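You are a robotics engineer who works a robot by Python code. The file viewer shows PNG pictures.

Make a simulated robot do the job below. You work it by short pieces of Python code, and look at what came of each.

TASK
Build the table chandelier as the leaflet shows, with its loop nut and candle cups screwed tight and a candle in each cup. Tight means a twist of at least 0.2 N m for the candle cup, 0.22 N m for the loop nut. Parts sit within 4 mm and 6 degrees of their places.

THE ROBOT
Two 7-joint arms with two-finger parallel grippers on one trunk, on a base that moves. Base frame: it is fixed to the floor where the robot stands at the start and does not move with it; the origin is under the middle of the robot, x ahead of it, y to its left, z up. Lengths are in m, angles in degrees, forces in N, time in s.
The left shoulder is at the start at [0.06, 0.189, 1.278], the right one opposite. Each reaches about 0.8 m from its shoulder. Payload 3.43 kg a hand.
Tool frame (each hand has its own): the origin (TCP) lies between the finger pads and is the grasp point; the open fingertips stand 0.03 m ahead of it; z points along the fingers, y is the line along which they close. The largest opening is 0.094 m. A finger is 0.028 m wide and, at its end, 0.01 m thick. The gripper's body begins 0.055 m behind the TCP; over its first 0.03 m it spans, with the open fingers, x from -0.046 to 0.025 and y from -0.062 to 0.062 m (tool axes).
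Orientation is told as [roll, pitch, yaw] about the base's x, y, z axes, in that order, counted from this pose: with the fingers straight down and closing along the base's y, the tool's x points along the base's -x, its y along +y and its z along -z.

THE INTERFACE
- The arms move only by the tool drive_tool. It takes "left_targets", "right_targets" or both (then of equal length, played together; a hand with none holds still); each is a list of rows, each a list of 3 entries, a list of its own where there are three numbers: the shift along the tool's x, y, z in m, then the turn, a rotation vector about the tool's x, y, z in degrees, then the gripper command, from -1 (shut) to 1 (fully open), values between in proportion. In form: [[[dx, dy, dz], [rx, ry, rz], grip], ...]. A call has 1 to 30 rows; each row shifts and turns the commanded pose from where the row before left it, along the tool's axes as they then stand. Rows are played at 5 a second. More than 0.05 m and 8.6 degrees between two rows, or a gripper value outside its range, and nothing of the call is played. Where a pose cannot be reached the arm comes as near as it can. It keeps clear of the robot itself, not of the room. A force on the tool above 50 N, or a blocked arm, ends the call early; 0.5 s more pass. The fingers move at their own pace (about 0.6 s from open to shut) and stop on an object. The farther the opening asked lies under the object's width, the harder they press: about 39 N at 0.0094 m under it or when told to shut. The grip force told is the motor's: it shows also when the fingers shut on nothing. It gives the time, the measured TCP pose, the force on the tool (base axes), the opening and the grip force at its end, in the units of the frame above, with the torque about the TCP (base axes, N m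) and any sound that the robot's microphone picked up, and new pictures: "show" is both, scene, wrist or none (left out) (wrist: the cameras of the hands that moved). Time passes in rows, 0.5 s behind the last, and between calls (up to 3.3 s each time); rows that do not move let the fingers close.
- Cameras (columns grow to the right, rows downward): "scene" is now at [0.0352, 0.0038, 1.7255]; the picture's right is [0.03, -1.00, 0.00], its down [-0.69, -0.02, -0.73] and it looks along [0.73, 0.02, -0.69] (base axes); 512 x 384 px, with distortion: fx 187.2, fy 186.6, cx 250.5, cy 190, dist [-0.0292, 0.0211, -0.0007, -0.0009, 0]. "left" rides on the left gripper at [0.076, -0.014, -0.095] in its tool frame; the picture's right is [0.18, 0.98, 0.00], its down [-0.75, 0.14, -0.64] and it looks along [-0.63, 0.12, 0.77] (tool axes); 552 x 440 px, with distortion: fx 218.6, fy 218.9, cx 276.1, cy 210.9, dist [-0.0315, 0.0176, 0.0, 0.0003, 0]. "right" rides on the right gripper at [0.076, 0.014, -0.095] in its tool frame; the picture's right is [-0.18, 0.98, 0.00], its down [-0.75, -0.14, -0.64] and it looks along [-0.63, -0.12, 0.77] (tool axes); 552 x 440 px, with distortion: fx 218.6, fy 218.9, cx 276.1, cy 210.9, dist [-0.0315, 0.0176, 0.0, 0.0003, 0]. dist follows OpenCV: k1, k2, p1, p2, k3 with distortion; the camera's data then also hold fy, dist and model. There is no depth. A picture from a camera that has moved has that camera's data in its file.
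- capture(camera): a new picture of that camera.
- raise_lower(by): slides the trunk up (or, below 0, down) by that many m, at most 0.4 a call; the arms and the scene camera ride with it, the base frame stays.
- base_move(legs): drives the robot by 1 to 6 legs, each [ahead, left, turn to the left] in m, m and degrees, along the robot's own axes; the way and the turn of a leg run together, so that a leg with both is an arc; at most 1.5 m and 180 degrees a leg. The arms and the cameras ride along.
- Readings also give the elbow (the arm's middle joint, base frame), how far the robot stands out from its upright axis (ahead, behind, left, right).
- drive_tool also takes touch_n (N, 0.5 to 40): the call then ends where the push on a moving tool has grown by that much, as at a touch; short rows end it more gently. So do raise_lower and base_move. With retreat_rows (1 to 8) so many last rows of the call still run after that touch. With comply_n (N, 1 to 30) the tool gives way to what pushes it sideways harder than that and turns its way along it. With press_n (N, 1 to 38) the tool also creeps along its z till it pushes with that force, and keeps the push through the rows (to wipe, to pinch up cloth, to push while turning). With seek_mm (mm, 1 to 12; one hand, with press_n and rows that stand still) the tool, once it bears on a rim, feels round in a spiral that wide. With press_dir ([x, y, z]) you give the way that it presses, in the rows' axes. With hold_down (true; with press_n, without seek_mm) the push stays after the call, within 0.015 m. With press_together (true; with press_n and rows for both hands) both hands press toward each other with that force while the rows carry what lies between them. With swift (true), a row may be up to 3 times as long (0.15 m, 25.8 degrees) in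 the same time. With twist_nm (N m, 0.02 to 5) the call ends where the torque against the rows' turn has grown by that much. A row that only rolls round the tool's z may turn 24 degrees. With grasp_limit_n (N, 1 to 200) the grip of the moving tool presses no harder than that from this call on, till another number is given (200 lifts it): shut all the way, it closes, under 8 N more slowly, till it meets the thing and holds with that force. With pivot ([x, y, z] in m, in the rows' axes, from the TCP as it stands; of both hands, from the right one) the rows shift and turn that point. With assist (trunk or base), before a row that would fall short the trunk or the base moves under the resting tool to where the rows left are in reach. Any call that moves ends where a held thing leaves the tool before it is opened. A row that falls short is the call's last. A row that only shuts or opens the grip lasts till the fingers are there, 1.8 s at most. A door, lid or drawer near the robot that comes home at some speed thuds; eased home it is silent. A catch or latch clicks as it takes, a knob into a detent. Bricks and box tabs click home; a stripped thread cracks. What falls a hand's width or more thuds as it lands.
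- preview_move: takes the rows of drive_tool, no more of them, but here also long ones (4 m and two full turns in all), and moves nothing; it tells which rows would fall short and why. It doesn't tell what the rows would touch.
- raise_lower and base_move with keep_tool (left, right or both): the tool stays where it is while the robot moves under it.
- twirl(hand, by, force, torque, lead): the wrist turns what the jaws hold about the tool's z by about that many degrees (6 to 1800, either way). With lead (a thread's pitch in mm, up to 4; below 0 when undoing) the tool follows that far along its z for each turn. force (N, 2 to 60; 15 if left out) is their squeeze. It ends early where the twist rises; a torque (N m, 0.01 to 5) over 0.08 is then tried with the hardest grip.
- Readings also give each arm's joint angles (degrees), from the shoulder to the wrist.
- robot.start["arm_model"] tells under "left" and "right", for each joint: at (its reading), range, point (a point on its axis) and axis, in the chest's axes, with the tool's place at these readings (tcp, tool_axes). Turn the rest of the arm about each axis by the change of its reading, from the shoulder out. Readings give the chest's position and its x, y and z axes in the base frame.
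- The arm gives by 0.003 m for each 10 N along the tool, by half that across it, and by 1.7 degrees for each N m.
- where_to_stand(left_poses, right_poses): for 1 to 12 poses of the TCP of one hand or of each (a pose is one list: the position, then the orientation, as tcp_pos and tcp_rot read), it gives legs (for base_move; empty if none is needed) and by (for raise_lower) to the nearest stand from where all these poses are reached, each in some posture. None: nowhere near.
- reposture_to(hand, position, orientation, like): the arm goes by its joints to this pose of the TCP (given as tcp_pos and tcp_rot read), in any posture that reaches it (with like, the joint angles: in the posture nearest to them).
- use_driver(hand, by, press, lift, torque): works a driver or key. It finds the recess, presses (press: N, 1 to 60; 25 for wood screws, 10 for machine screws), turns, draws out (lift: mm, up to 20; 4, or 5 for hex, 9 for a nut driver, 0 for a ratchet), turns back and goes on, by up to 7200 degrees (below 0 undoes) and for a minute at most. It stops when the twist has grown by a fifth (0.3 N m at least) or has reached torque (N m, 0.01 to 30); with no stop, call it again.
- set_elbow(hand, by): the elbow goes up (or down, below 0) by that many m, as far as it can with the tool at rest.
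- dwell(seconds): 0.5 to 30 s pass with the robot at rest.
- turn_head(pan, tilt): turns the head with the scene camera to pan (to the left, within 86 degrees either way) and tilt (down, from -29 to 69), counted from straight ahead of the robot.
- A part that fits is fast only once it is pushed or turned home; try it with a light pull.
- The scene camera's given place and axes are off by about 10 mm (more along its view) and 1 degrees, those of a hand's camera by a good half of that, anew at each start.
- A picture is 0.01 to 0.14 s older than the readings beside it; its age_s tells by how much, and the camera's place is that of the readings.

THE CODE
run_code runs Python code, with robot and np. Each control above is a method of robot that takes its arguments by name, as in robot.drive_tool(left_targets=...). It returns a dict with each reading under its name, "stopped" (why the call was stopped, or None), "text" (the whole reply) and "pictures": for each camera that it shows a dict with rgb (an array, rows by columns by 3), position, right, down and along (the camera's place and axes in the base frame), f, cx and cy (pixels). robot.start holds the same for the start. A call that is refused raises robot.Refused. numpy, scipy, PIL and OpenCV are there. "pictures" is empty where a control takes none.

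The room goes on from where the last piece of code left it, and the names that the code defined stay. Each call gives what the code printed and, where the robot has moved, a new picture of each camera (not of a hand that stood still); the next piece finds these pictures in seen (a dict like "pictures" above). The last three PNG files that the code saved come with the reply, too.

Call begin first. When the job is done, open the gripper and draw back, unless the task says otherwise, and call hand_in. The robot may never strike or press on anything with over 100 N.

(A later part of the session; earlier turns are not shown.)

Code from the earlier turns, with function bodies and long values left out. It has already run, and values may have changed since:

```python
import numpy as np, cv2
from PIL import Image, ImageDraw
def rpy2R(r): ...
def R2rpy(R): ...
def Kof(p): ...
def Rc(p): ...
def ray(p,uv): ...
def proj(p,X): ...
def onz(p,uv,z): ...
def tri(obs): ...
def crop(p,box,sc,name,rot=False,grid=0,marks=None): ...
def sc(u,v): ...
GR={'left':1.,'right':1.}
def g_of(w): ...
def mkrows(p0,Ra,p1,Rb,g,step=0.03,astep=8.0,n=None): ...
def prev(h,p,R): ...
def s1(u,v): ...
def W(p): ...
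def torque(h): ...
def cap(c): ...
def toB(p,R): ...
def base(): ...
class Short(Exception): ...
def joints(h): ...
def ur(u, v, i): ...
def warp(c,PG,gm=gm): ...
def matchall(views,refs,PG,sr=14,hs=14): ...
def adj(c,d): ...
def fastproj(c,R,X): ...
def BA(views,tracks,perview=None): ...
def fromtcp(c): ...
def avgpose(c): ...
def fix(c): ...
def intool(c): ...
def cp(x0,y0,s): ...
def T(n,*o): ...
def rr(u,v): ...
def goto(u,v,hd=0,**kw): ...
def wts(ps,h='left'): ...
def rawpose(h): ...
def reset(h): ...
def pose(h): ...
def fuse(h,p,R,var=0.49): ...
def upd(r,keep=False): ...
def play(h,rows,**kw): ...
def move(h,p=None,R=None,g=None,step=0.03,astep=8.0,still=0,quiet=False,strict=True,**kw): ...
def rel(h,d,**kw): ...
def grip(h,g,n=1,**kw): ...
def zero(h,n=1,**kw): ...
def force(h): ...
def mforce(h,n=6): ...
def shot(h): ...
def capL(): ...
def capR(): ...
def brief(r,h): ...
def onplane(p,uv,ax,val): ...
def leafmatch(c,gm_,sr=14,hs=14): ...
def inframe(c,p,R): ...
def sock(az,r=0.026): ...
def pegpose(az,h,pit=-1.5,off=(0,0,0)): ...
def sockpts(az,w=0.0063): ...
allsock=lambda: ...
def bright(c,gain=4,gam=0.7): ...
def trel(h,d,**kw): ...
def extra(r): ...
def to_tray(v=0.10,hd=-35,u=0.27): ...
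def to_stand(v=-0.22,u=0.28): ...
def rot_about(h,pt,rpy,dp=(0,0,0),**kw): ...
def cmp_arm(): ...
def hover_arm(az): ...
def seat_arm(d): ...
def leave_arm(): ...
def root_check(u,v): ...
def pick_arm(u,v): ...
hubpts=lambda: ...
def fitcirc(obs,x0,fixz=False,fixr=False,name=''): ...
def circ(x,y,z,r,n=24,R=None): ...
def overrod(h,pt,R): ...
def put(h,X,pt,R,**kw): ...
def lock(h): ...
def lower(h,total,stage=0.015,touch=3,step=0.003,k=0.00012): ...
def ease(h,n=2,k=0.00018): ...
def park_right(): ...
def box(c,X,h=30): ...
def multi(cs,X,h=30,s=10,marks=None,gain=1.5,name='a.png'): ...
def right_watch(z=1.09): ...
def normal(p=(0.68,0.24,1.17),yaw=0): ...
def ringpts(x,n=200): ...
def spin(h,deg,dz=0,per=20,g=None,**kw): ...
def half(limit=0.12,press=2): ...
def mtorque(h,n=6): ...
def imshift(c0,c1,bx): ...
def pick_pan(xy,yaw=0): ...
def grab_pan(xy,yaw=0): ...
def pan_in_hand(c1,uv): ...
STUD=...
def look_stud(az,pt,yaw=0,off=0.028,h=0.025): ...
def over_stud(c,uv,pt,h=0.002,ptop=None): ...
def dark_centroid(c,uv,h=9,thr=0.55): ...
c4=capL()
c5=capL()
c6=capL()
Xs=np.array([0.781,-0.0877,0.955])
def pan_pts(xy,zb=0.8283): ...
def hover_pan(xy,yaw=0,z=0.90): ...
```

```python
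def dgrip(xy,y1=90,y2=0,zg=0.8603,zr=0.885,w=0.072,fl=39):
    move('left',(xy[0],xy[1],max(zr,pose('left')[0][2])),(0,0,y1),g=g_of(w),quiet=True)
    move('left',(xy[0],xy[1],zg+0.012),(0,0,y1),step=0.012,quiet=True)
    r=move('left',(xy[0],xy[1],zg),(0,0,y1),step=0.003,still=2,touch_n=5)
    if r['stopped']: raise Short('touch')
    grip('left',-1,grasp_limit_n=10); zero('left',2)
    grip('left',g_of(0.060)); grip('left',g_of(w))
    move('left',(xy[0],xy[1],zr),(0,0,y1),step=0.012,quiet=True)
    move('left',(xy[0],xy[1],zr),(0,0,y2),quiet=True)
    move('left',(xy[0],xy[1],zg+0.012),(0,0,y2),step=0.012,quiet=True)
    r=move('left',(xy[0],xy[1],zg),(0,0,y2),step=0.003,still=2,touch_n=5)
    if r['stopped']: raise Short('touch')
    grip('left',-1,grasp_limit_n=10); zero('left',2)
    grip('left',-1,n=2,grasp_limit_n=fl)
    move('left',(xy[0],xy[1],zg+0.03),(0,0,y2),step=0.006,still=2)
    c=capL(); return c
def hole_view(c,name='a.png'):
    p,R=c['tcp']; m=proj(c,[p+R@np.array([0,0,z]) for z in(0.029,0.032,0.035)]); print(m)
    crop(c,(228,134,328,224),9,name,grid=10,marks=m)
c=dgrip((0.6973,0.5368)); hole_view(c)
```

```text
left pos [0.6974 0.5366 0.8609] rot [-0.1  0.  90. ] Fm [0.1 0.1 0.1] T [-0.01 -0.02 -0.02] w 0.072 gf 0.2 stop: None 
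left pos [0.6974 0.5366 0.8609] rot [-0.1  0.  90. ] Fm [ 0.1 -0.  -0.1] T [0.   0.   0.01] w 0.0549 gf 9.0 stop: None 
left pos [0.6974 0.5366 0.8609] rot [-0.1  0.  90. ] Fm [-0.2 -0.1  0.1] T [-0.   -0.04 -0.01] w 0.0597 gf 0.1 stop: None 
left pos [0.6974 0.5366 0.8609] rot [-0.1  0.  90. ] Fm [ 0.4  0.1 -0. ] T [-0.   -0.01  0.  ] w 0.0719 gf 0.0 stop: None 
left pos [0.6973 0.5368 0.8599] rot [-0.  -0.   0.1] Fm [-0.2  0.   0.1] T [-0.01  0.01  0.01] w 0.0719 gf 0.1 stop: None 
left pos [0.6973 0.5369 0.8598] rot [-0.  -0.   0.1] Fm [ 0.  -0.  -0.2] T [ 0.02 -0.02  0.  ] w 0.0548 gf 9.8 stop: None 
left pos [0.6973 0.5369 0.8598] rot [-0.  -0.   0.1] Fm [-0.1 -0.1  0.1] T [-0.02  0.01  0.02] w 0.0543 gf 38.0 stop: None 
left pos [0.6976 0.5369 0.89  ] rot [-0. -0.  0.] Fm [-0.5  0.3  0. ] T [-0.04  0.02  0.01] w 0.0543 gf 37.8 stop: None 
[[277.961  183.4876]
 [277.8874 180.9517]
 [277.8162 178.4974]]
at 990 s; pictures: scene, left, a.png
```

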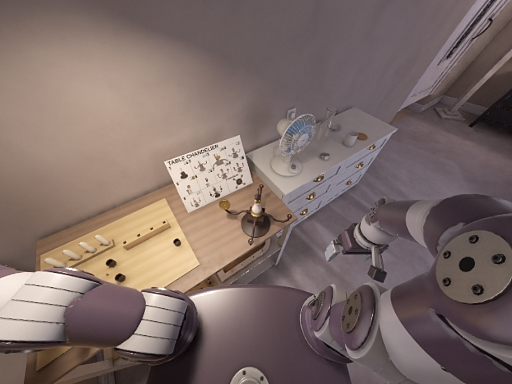

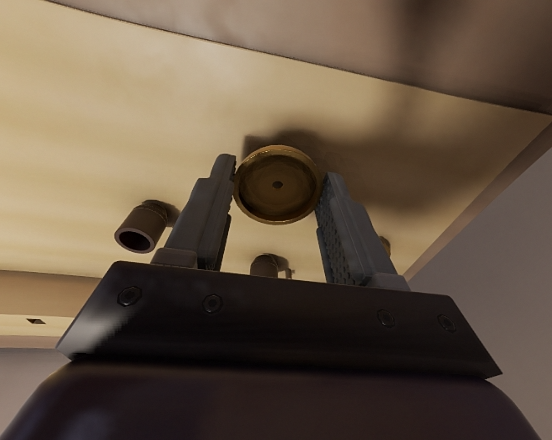

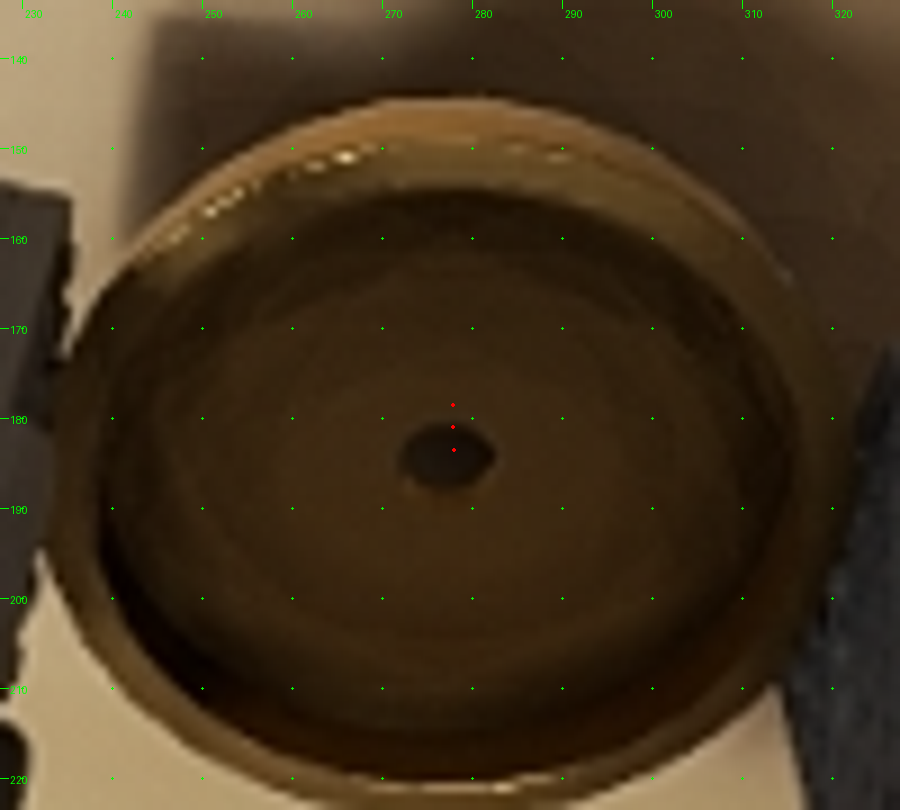

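```python
def leave_tray():
    p,R=pose('left'); move('left',(p[0],p[1],1.03),R,quiet=True)
    move('left',(0.74,0.35,1.12),(0,0,0),quiet=True)
    move('left',(0.74,0.18,1.17),(0,0,-20),quiet=True)
leave_tray()
to_stand(-0.26); print(pose('left')[0],R2rpy(pose('left')[1])); joints('left')
```

```text
base (array([0.266, 0.11 ]), 0.5) None {} F [-0.4 -0.7 -0.1] [0.3 0.  0.6]
base (array([ 0.276, -0.247]), -0.5) None {} F [0.6 0.1 0.7] [0.6 0.4 1.1]
[0.6374 0.065  1.1659] [ 0.3 -0.1 13.6]
[23.5, 3.4, 22.5, 110.6, -0.3, 43.2, -9.0] elbow [ 0.441 -0.012  1.546] chest z 1.2598
at 1000 s; pictures: scene, right, left
```

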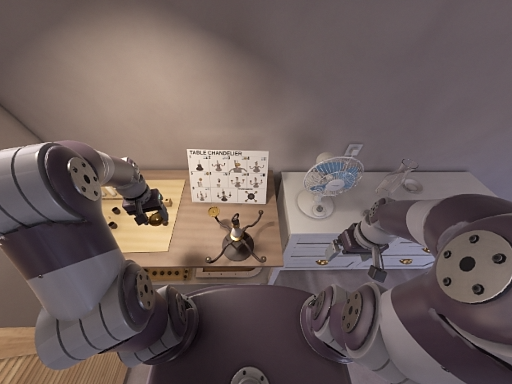

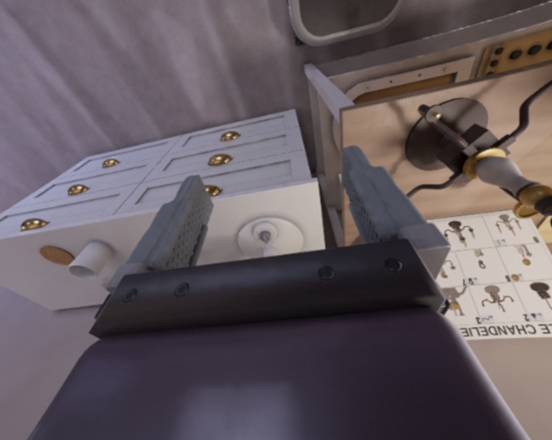

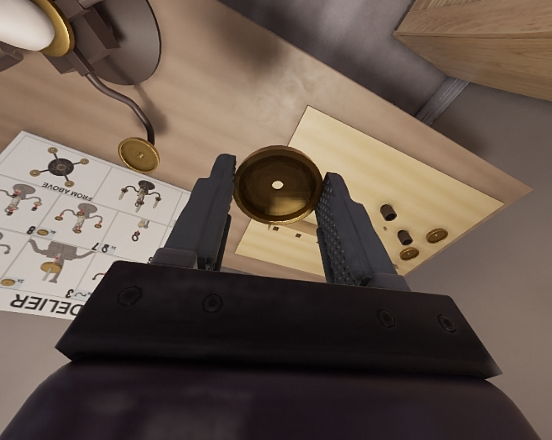

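```python
ZS=0.960
def stud_marks(xy): return np.array([[xy[0],xy[1],ZS],[xy[0],xy[1],0.9495]])
def look2(az,yaw=0,z=1.015,offs=((0,0.055),(-0.028,0.0))):
    cs=[]; xy=STUD[az]; R=rpy2R((0,0,yaw))
    for ox,oy in offs:
        # offset in tool axes: (x toward camera, y)
        d=R@np.array([ox,oy,0.]); move('left',(xy[0]+d[0],xy[1]+d[1],z),R,still=2,quiet=True); cs.append(capL())
    return cs
move('left',(0.78,0.0,1.10),(0,0,0),quiet=True)
move('left',(0.79,-0.26,1.08),(0,0,0)); joints('left')
cs=look2(-45,offs=((0,0.06),(-0.04,0.0)))
ms=multi(cs,np.r_[STUD[-45],0.955],h=20,s=16,marks=stud_marks(STUD[-45]),gain=1.5)
```

```text
left pos [ 0.789  -0.2578  1.0826] rot [ 0.   0.1 -0.1] F [ 0.9 -0.4 -0.5] T [ 0.01 -0.02  0.03] w 0.0543 gf 37.5 stop: None 
[-23.2, 41.9, 15.9, 71.4, 0.0, 50.7, 23.7] elbow [ 0.577 -0.163  1.434] chest z 1.2586
at 1007 s; pictures: scene, left, a.png
```

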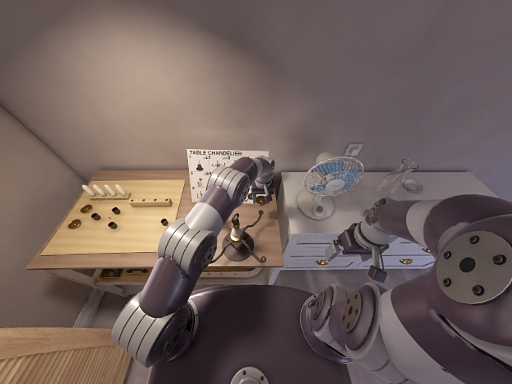

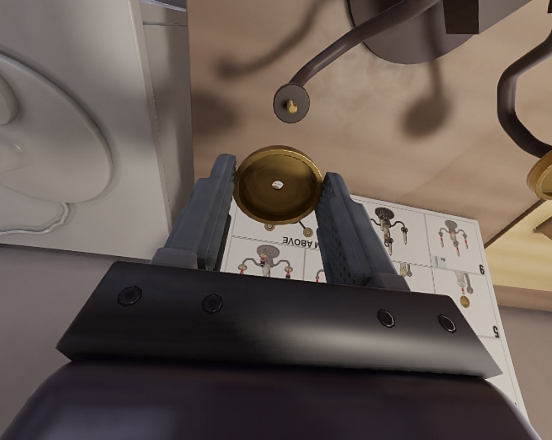

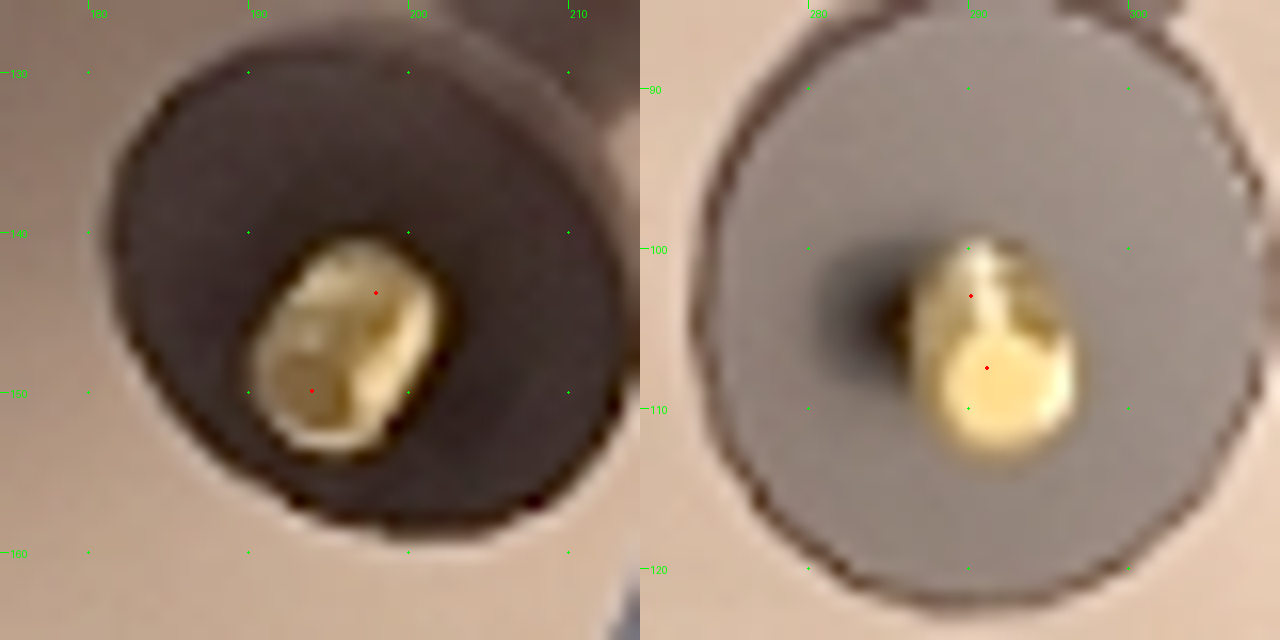

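```python
a_=onz(cs[0],(194.0,149.8),ZS); b_=onz(cs[1],(291.7,108.6),ZS); print(a_,b_)
STUD[-45]=((a_+b_)/2)[:2]
def thru(xy,zs,yaw=0,box=(262,168,294,200)):
    ims=[]
    for z in zs:
        r=move('left',(xy[0],xy[1],z),(0,0,yaw),step=0.0008,still=2,touch_n=2)
        c=capL(); ims.append(crop(c,box,14,None,grid=4))
        if r['stopped']: break
    w_=ims[0].size[0]; im=Image.new('RGB',(w_*len(ims),ims[0].size[1]))
    for i,m in enumerate(ims): im.paste(m,(w_*i,0))
    im=Image.fromarray((255*(np.array(im)/255.)**0.7).astype(np.uint8)); im.save('a.png'); return c
xy=STUD[-45]+np.array([0,0.0005])
move('left',(xy[0],xy[1],1.015),(0,0,0),quiet=True); move('left',(xy[0],xy[1],0.999),(0,0,0),step=0.003,quiet=True)
c=thru(xy,(0.995,0.9925))
```

```text
[ 0.7811 -0.3085  0.96  ] [ 0.7818 -0.308   0.96  ]
left pos [ 0.7814 -0.3075  0.9949] rot [-0.  0. -0.] Fm [0.  0.5 0.1] T [ 0.    0.01 -0.03] w 0.0543 gf 37.8 stop: None 
left pos [ 0.7816 -0.3078  0.9925] rot [-0. -0. -0.] Fm [-0.1  0.1 -0.5] T [-0.01 -0.02  0.  ] w 0.0543 gf 37.7 stop: None
at 1012 s; pictures: scene, left, a.png
```

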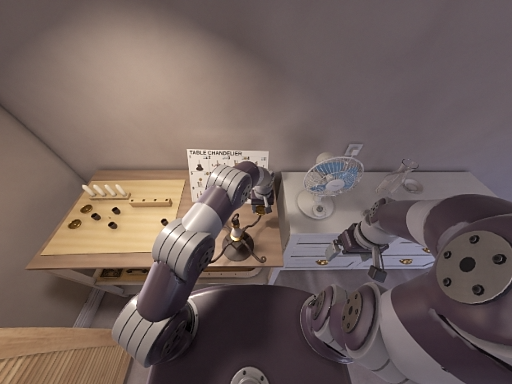

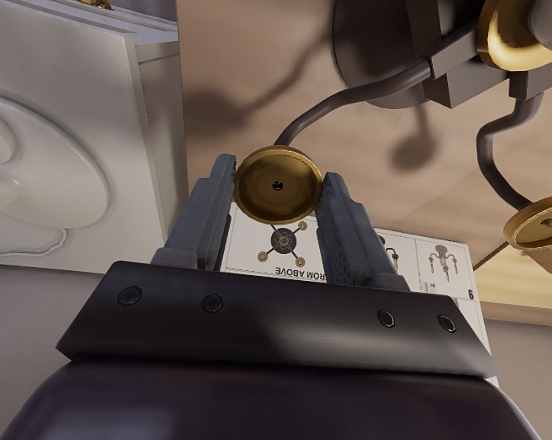

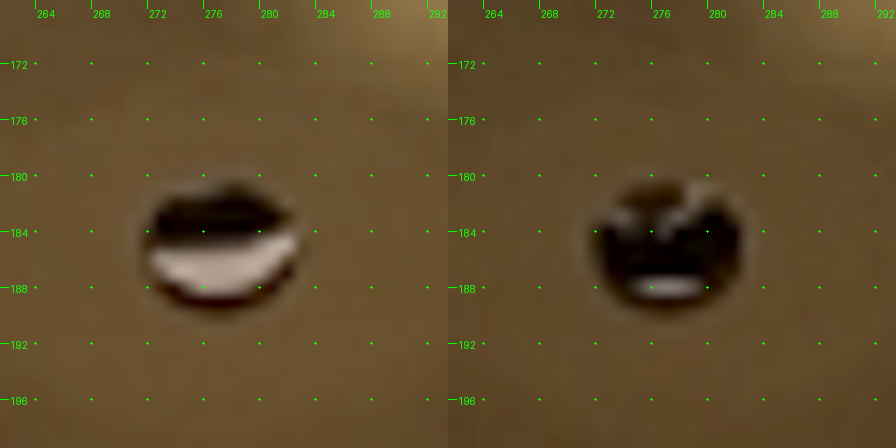

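```python
print(proj(c,np.r_[STUD[-45],ZS]))
xy=np.array([0.7808,-0.3083])
c=thru(xy,(0.9915,0.990,0.9885))
```

```text
[277.0197 180.346 ]
left pos [ 0.7809 -0.3084  0.9915] rot [-0. -0. -0.] Fm [ 0.1 -0.2 -0.7] T [-0.01  0.01  0.  ] w 0.0543 gf 37.7 stop: None 
left pos [ 0.7808 -0.3083  0.9899] rot [-0.  0. -0.] Fm [-0.1  0.2 -0.4] T [ 0.   -0.02 -0.05] w 0.0543 gf 37.5 stop: None 
left pos [ 0.7807 -0.3083  0.9886] rot [-0. -0. -0.] Fm [-0.2 -1.1 -0.5] T [ 0.01  0.01 -0.01] w 0.0543 gf 37.8 stop: None
at 1015 s; pictures: scene, left, a.png
```

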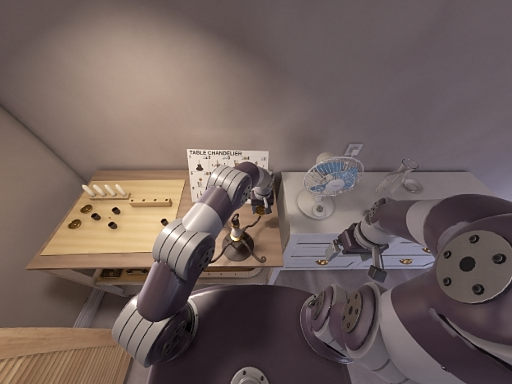

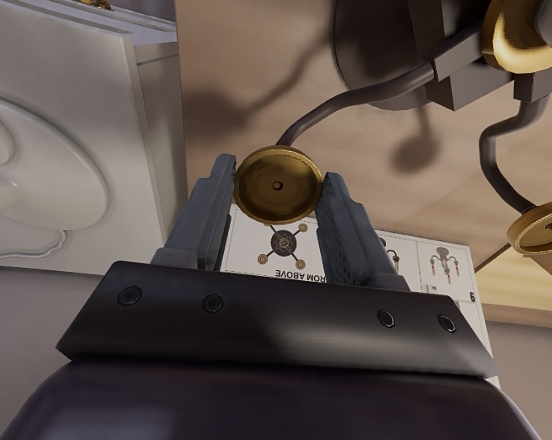

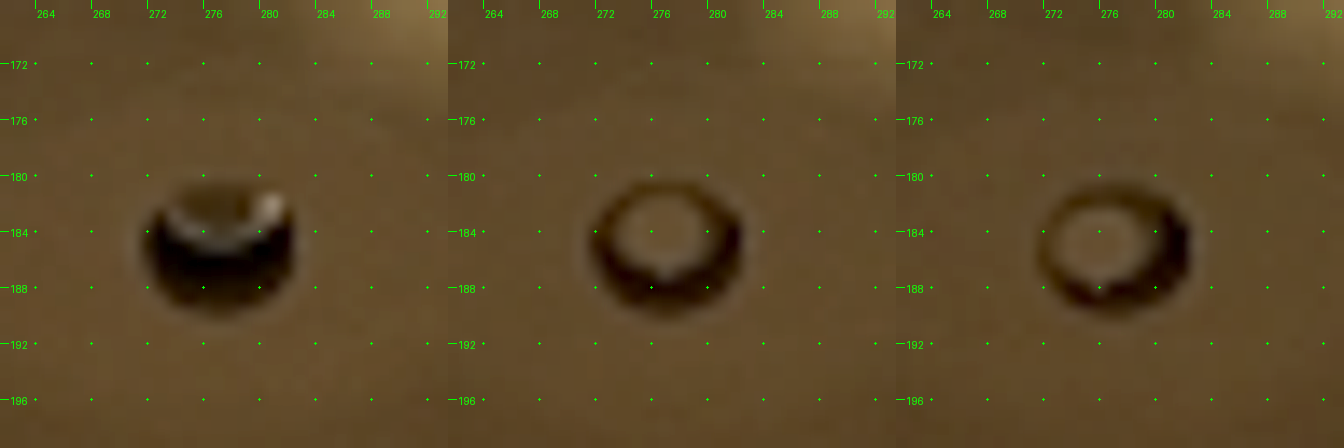

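```python
def seat_pan(zseat,yaw=0):
    for i in range(4):
        p=pose('left')[0]
        r=move('left',(p[0],p[1],zseat-0.003),(0,0,yaw),step=0.001,still=2,touch_n=3)
        f=mforce('left'); p=pose('left')[0]; print(f.round(1),p.round(4))
        if p[2]<zseat+0.0015: break
        rel('left',(np.clip(f[0],-3,3)*0.0002,np.clip(f[1],-3,3)*0.0002,0),quiet=True)
    c=capL(); crop(c,(228,134,328,224),9,'a.png',grid=10); return c
rel('left',(0,-0.0004,0),quiet=True)
c=seat_pan(0.9808)
```

```text
left pos [ 0.7794 -0.3088  0.982 ] rot [-0.1  0.  -0.2] F [-0.4  0.3  1.2] T [-0.    0.02 -0.04] w 0.0543 gf 38.2 stop: stopped in row 10 (left hand): the force on the tool changed by as much as was asked; the commanded pose now lies on the row's line, as far along as the tool got 
[-0.1  0.6  1. ] [ 0.7795 -0.309   0.982 ]
at 1019 s; pictures: scene, left, a.png
```

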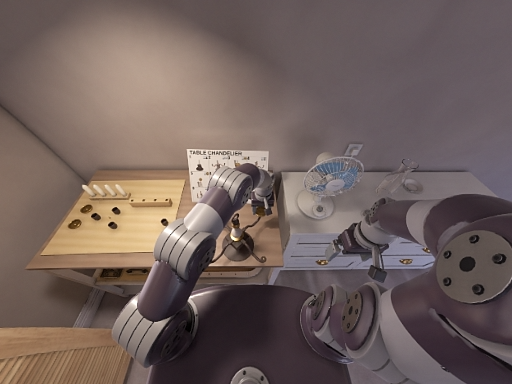

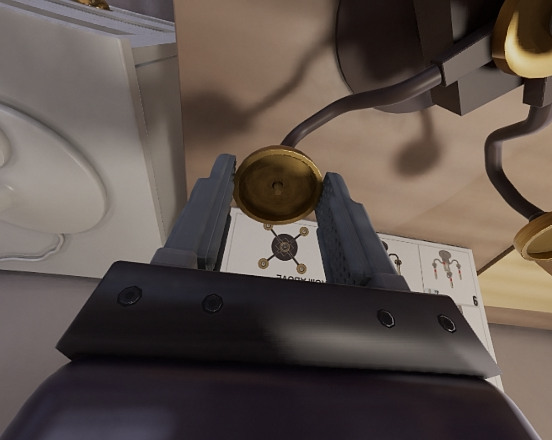

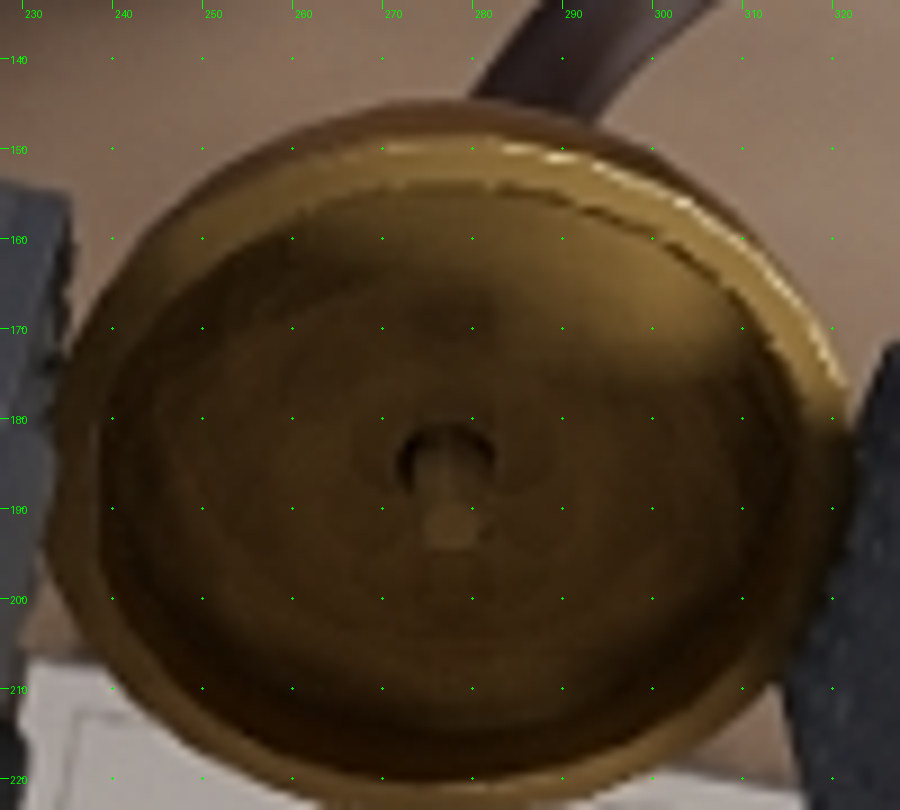

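```python
grip('left',g_of(0.060)); grip('left',g_of(0.075))
move('left',(0.781,-0.3085,1.03),(0,0,0),step=0.01,quiet=True,still=1)
c=capL(); u,v=proj(c,np.r_[STUD[-45],0.955]).astype(int); crop(c,(u-50,v-45,u+50,v+45),8,'b.png',grid=10,marks=proj(c,pan_pts(STUD[-45],0.950)))
move('left',(0.79,-0.26,1.08),(0,0,0),quiet=True)
move('left',(0.78,-0.02,1.12),(0,0,0),quiet=True)
move('left',(0.66,0.05,1.17),(0,0,0),quiet=True)
to_tray(0.14)
print(pose('left')[0])
```

```text
left pos [ 0.78   -0.3096  0.9816] rot [-0.  -0.  -0.2] Fm [0.1 0.1 0.6] T [0.02 0.02 0.  ] w 0.0601 gf 0.0 stop: None 
left pos [ 0.7803 -0.3094  0.9816] rot [-0.  -0.  -0.1] Fm [0.1 0.1 0. ] T [ 0.01  0.03 -0.03] w 0.075 gf 0.0 stop: None 
base (array([0.266, 0.145]), 1.2) None {} F [-0.3  0.5  1.6] [ 0.  -0.2 -0.3]
base (array([0.259, 0.14 ]), -35.5) None {} F [0.7 0.4 0. ] [ 0.2  0.2 -1.3]
[0.7453 0.167  1.1715]
at 1032 s; pictures: scene, right, left, b.png
```

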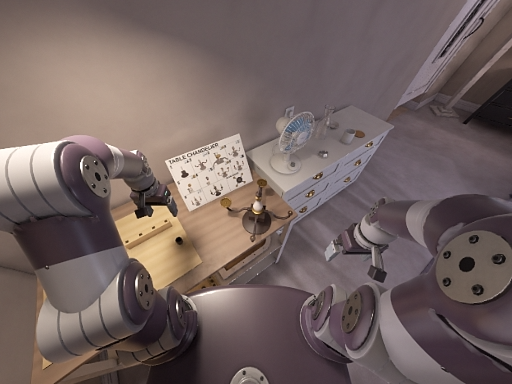

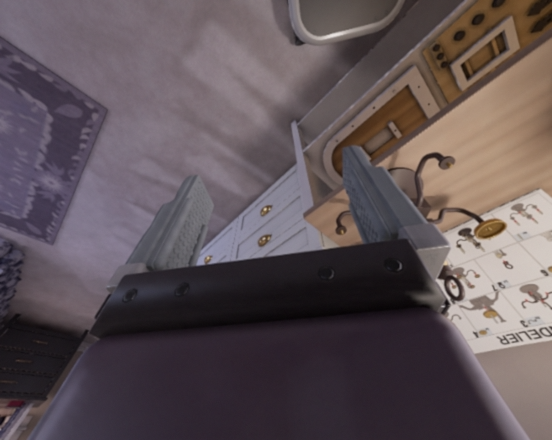

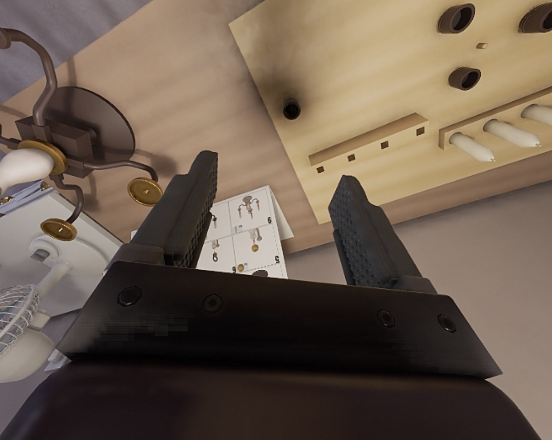

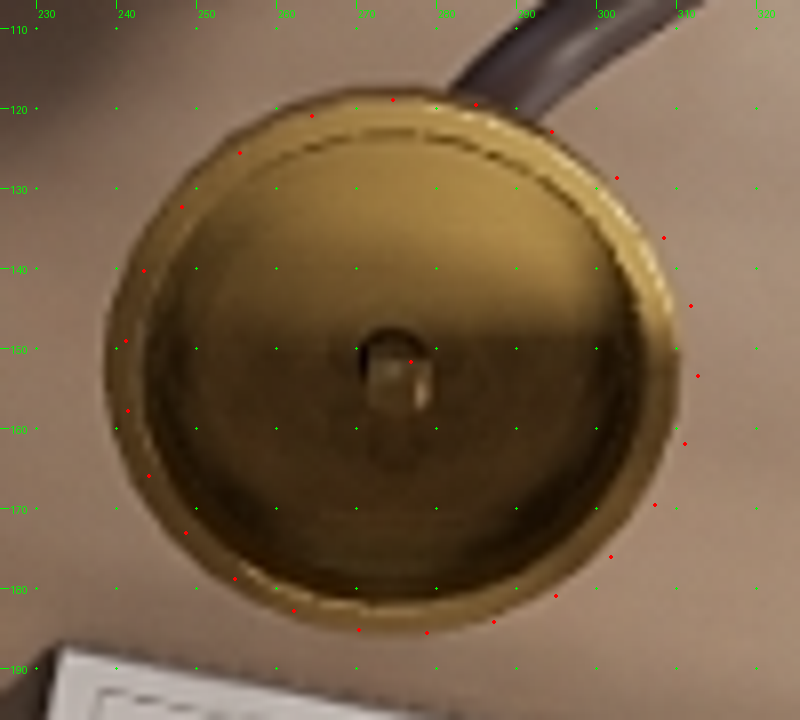

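```python
move('left',(0.74,0.35,1.10),(0,0,0),quiet=True)
move('left',(0.74,0.52,1.00),(0,0,0),quiet=True); joints('left')
for xy in((0.7855,0.646),(0.878,0.634)):
    for z in(0.90,0.86):
        r=robot.preview_move(left_targets=mkrows(*pose('left'),np.array([xy[0],xy[1],z]),rpy2R((0,0,0)),GR['left'],n=6)); print(xy,z,r['text'][:400])
```

```text
[73.7, 34.6, 30.2, 86.2, -0.3, 28.9, -38.2] elbow [0.616 0.415 1.425] chest z 1.259
(0.7855, 0.646) 0.9 every row is in reach
(0.7855, 0.646) 0.86 every row is in reach
(0.878, 0.634) 0.9 left hand would fall short: row 6 (row 6: joint 6 at its end (1 is at the shoulder); short by 0.032 m and 0.0 degrees; no clear posture reaches the last pose from here; it does with the base 0.071 m ahead and 0.071 to the left; it does with the tool turned by [26.0, -14.0, 0.0] degrees about the base axes; with assist the robot looks for a place from which the rows are in reach)
(0.878, 0.634) 0.86 left hand would fall short: row 6 (row 6: joint 6 at its end (1 is at the shoulder); short by 0.039 m and 0.0 degrees; no clear posture reaches the last pose from here; it does with the base 0.071 m ahead and 0.071 to the left; it does with the tool turned by [26.0, -14.0, 0.0] degrees about the base axes; with assist the robot looks for a place from which the rows are in reach)
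at 1037 s; pictures: scene, left
```

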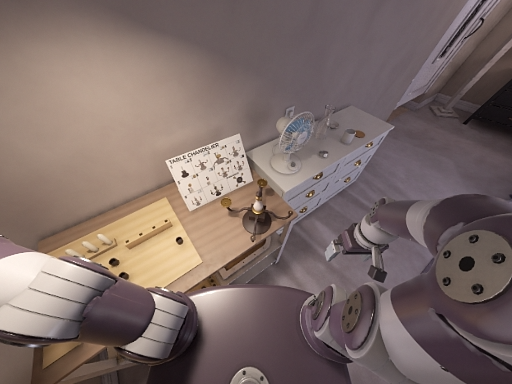

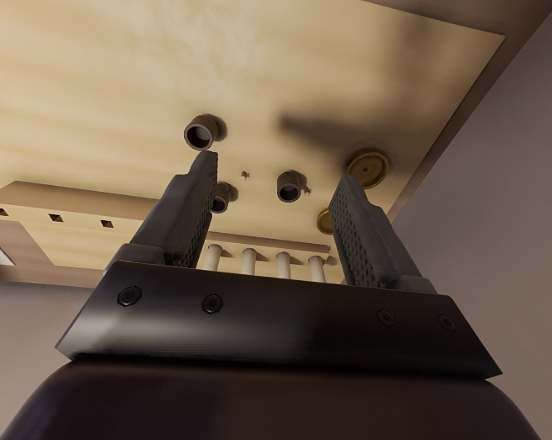

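```python
def hover_pan(xy,yaw=0,z=0.90,zh=0.96):
    move('left',(xy[0],xy[1],zh),(0,0,yaw),g=g_of(0.074),quiet=True)
    move('left',(xy[0],xy[1],z),(0,0,yaw),still=2)
    c=capL(); u,v=proj(c,(xy[0],xy[1],0.833)).astype(int)
    crop(c,(u-50,v-45,u+50,v+45),9,'a.png',grid=10,marks=proj(c,pan_pts(xy))); joints('left')
    return c
cB=hover_pan((0.7855,0.646),0)
```

```text
left pos [0.7857 0.6459 0.9004] rot [-0.  -0.1  0. ] Fm [ 0.4 -0.1 -0.3] T [-0.04  0.01  0.  ] w 0.074 gf 0.0 stop: None 
[82.0, 74.1, 14.1, 46.6, 0.1, 45.1, -46.8] elbow [0.634 0.491 1.271] chest z 1.2602
at 1039 s; pictures: scene, left, a.png
```

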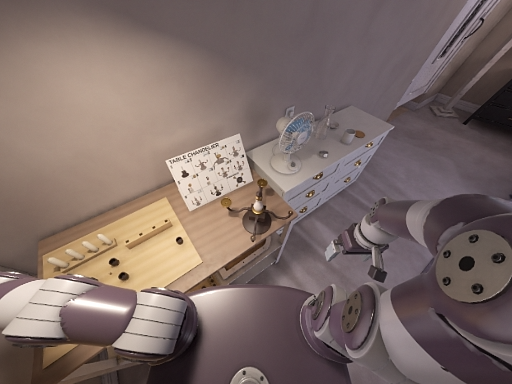

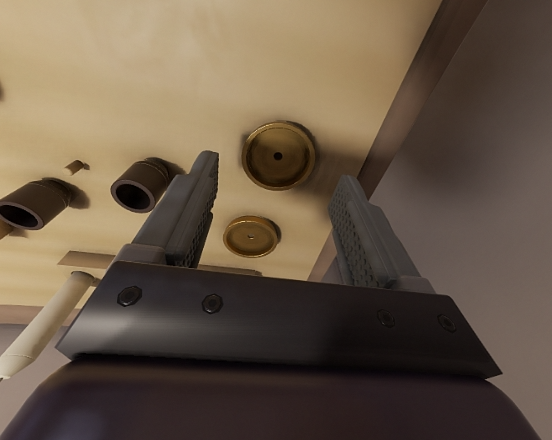

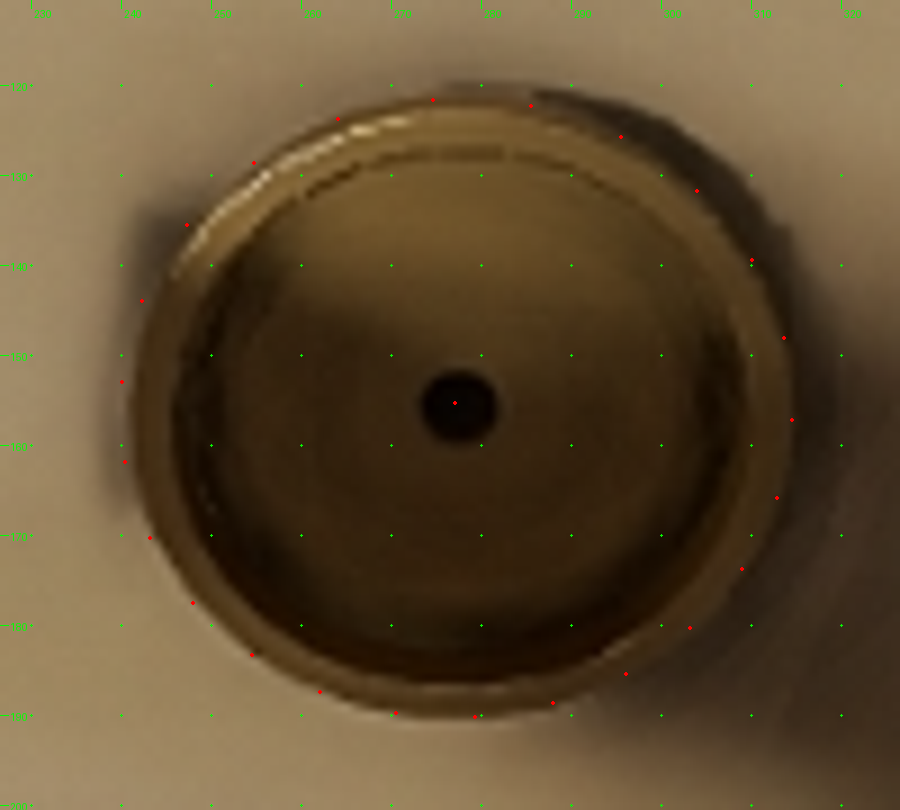

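```python
c=dgrip((0.7858,0.6463),w=0.070); hole_view(c)
```

```text
left pos [0.7851 0.6468 0.8599] rot [-0.1  0.  89.9] Fm [-0.3  0.5 -0. ] T [ 0.01 -0.02 -0.01] w 0.0699 gf 0.1 stop: None 
left pos [0.7847 0.647  0.8596] rot [-0.1 -0.  89.8] Fm [-0.2  0.  -0.1] T [-0.03  0.04  0.01] w 0.0546 gf 9.1 stop: None 
left pos [0.7847 0.647  0.8596] rot [-0.1 -0.  89.8] Fm [-0.2 -0.2  0. ] T [ 0.   -0.02  0.  ] w 0.0603 gf 0.1 stop: None 
left pos [0.7845 0.6472 0.8595] rot [-0.1 -0.  89.8] Fm [0.1 0.3 0.2] T [ 0.03 -0.01 -0.01] w 0.0704 gf 0.1 stop: None 
left pos [0.7856 0.6458 0.8602] rot [0.1 0.  0. ] Fm [ 0.1 -0.1  0.1] T [-0.03  0.01  0.  ] w 0.0704 gf 0.1 stop: None 
left pos [0.7855 0.6456 0.8602] rot [0. 0. 0.] Fm [ 0.1 -0.1  0.2] T [-0.    0.02  0.  ] w 0.0548 gf 10.5 stop: None 
left pos [0.7855 0.6456 0.8602] rot [0. 0. 0.] Fm [-0.3  0.3  0.5] T [0.03 0.   0.03] w 0.0541 gf 38.5 stop: None 
left pos [0.7863 0.6464 0.8905] rot [-0.  0.  0.] Fm [-0.1 -0.2 -0.4] T [-0.04  0.   -0.03] w 0.0541 gf 37.8 stop: None 
[[277.961  183.4876]
 [277.8874 180.9517]
 [277.8162 178.4974]]
at 1059 s; pictures: scene, left, a.png
```

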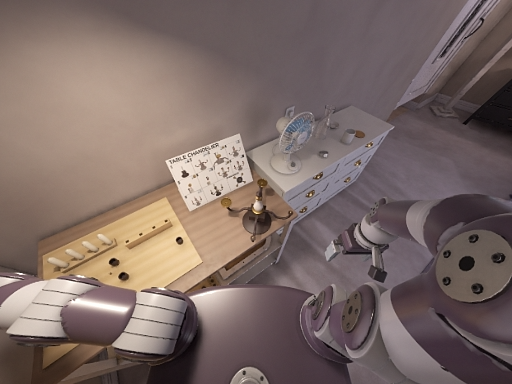

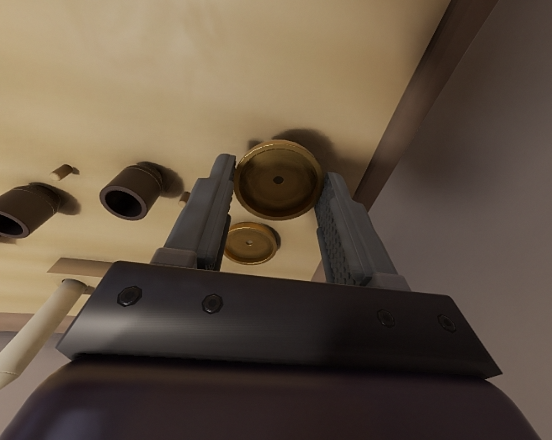

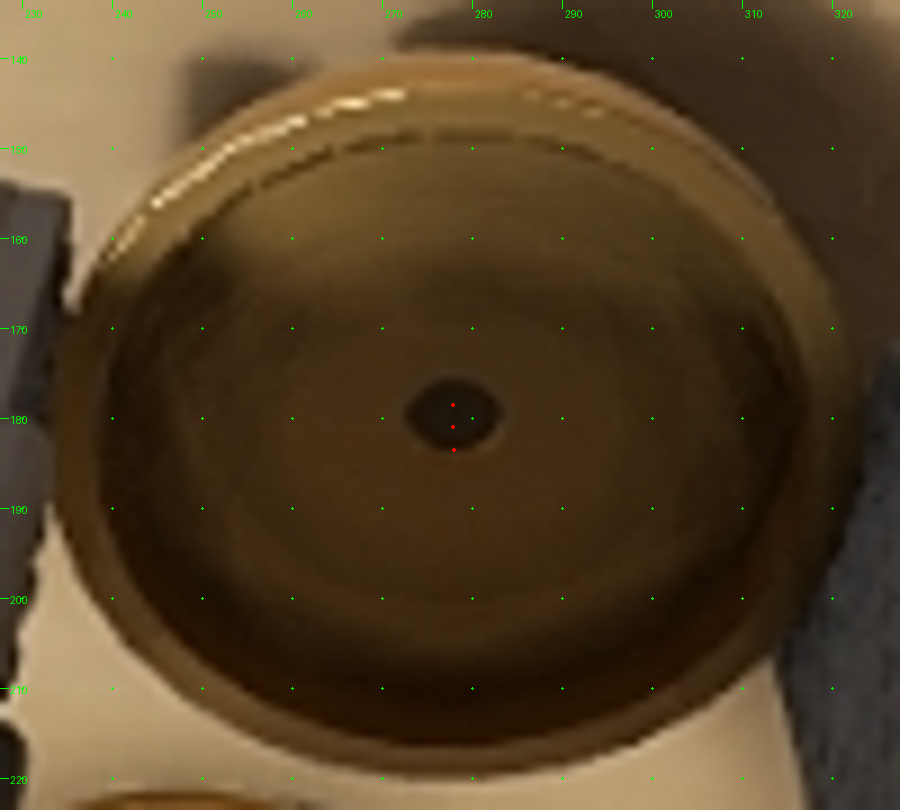

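```python
def leave_tray():
    p,R=pose('left'); move('left',(p[0],p[1],max(p[2],0.96)),R,quiet=True)
    move('left',(0.74,0.50,1.03),(0,0,0),quiet=True)
    move('left',(0.74,0.35,1.12),(0,0,0),quiet=True)
    move('left',(0.74,0.18,1.17),(0,0,-20),quiet=True)
leave_tray()
to_stand(-0.25,0.22); print(pose('left')[0],R2rpy(pose('left')[1]),pose('right')[0]); joints('left')
move('left',(0.55,-0.05,1.12),(0,0,0)); joints('left')
r=prev('left',(0.555,-0.31,1.05),(0,0,0))
```

```text
base (array([0.271, 0.137]), 0.6) None {} F [-0.1  0.4  0. ] [0.6 0.6 1. ]
base (array([ 0.216, -0.258]), -0.3) None {} F [ 0.1  0.3 -0.6] [ 0.1 -0.7  0.2]
[0.5838 0.0436 1.171 ] [ 0.2  0.2 14.5] [ 0.438  -0.5465  1.1832]
[21.1, 2.2, 25.7, 107.2, -0.3, 45.0, -5.8] elbow [ 0.379 -0.032  1.543] chest z 1.2593
left pos [ 0.551  -0.0499  1.1194] rot [-0.1 -0.1  0.1] F [-0.7  0.7 -0.6] T [ 0.03  0.01 -0.02] w 0.0541 gf 37.8 stop: None 
[5.1, -2.7, 32.9, 118.3, 0.2, 31.3, -4.6] elbow [ 0.381 -0.064  1.539] chest z 1.2582
every row is in reach
at 1072 s; pictures: scene, right, left
```

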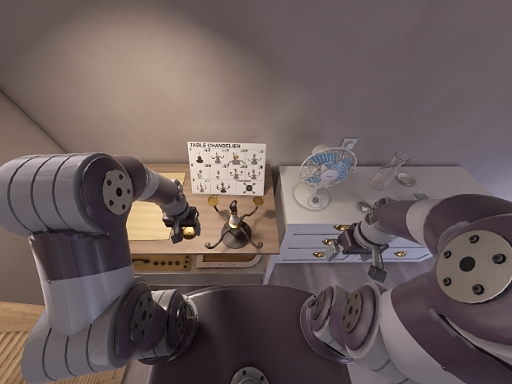

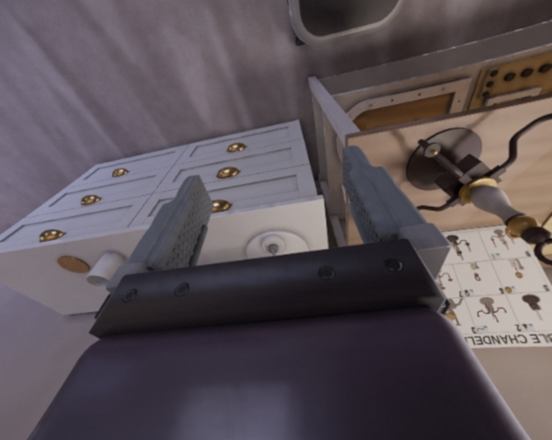

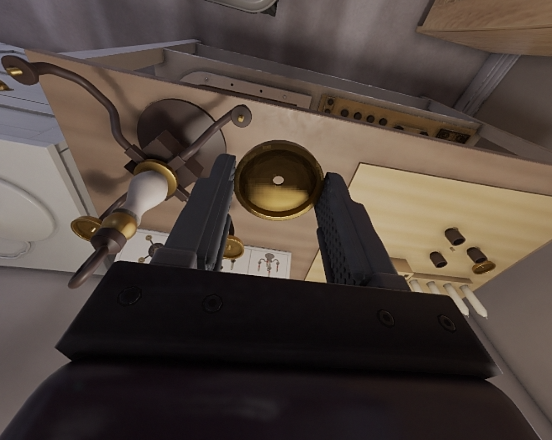

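```python
move('left',(0.55,-0.31,1.10),(0,0,0),quiet=True); joints('left')
cs=look2(-135,offs=((0,-0.065),(-0.035,0.0)))
ms=multi(cs,np.r_[STUD[-135],0.955],h=20,s=16,marks=stud_marks(STUD[-135]),gain=1.5); joints('left')
print([proj(c,np.r_[STUD[-135],ZS]) for c in cs])
```

```text
[-41.0, 13.3, 30.0, 101.1, 0.0, 35.5, 41.7] elbow [ 0.404 -0.184  1.507] chest z 1.2585
[-36.3, 29.7, 32.3, 89.3, 0.2, 28.5, 36.8] elbow [ 0.469 -0.211  1.441] chest z 1.2585
[array([357.6681, 181.7812]), array([289.3406, 112.478 ])]
at 1078 s; pictures: scene, left, a.png
```

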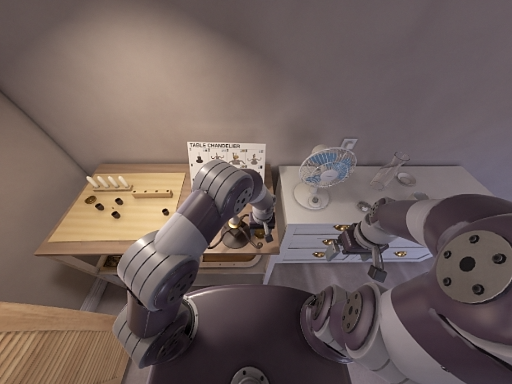

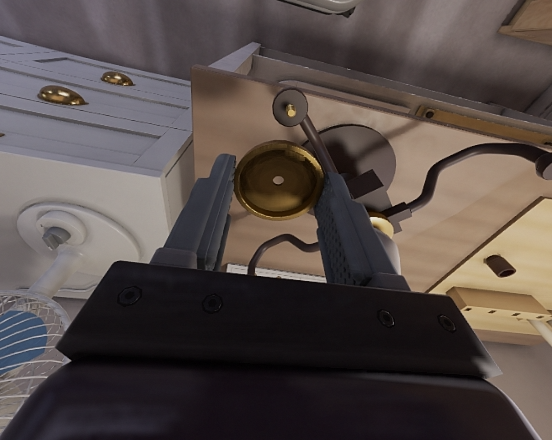

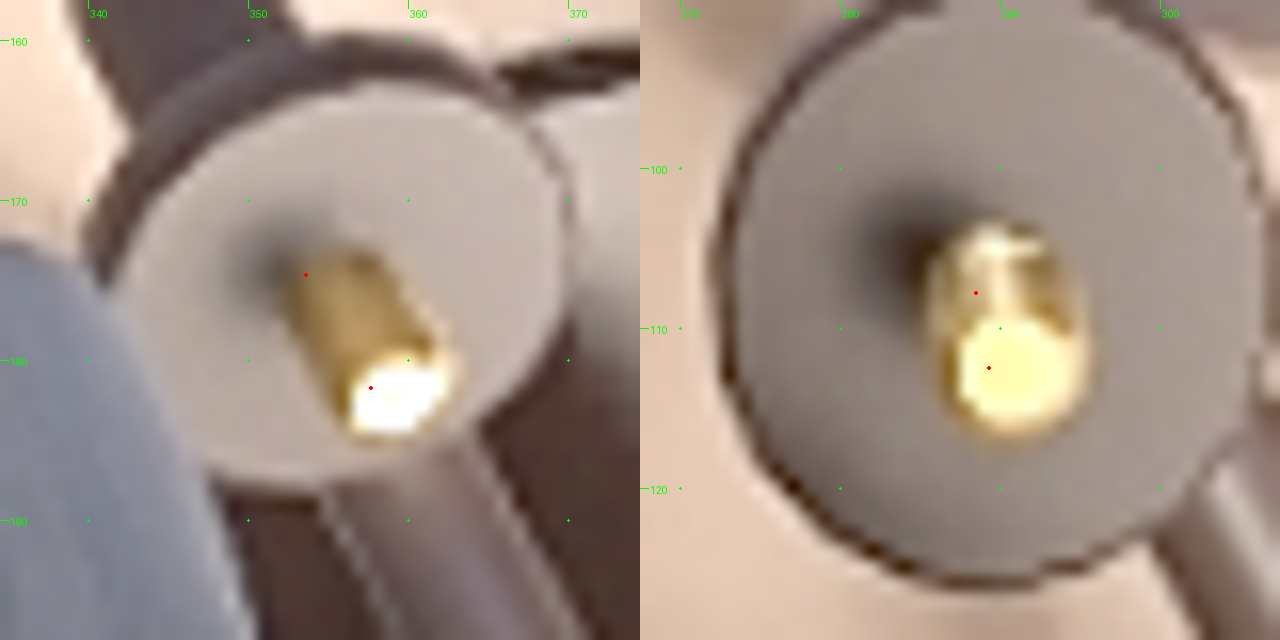

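```python
a_=onz(cs[0],(359.4,182.3),ZS); b_=onz(cs[1],(291.0,112.8),ZS); print(a_,b_,tri([(cs[0],(359.4,182.3)),(cs[1],(291.0,112.8))]))
STUD[-135]=((a_+b_)/2)[:2]
xy=STUD[-135]+np.array([0.0010,0.0])
move('left',(xy[0],xy[1],1.015),(0,0,0),quiet=True); move('left',(xy[0],xy[1],1.001),(0,0,0),step=0.003,quiet=True)
c=thru(xy,(0.997,0.995),box=(262,164,294,196))
print(proj(c,np.r_[STUD[-135],ZS]))
```

```text
[ 0.5598 -0.3084  0.96  ] [ 0.5596 -0.3088  0.96  ] (array([ 0.5593, -0.3089,  0.9609]), [array([-0.,  0.]), array([ 0., -0.])])
left pos [ 0.5611 -0.3089  0.9973] rot [-0. -0. -0.] Fm [ 0.2 -0.1 -0.6] T [ 0.03 -0.01 -0.01] w 0.0541 gf 38.2 stop: None 
left pos [ 0.5608 -0.3087  0.9951] rot [-0. -0. -0.] Fm [-0.1 -0.5 -0.4] T [ 0.03 -0.02 -0.02] w 0.0541 gf 38.1 stop: None 
[278.7604 177.0441]
at 1083 s; pictures: scene, left, a.png
```

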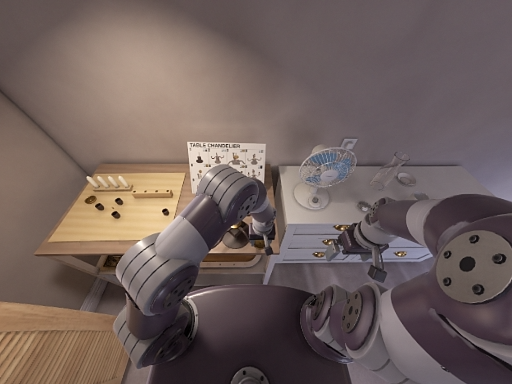

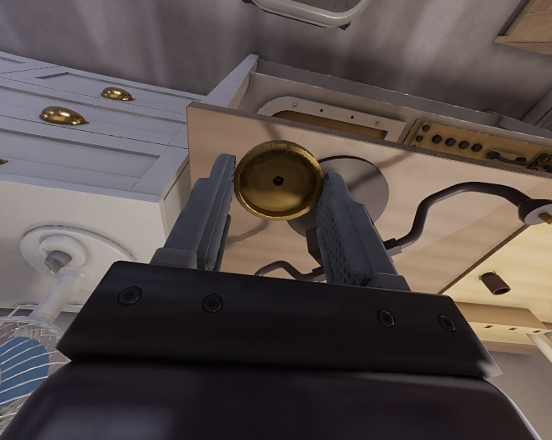

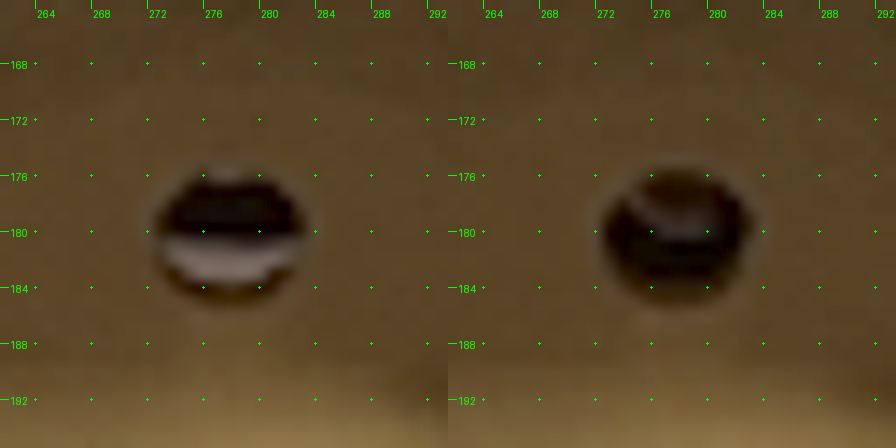

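```python
xy=xy+np.array([0,0.0002])
c=thru(xy,(0.9935,0.992,0.990),box=(262,164,294,196))
```

```text
left pos [ 0.5608 -0.3084  0.9936] rot [-0. -0.  0.] Fm [-0.   0.3 -0.6] T [ 0.01 -0.01 -0.01] w 0.0541 gf 38.0 stop: None 
left pos [ 0.5608 -0.3086  0.9922] rot [-0. -0.  0.] Fm [ 0.1 -0.4 -0.4] T [-0.02 -0.   -0.02] w 0.0541 gf 38.3 stop: None 
left pos [ 0.5608 -0.3084  0.9899] rot [-0. -0.  0.] Fm [ 0.5 -0.1 -0.2] T [-0.   -0.01 -0.03] w 0.0541 gf 37.7 stop: None
at 1087 s; pictures: scene, left, a.png
```

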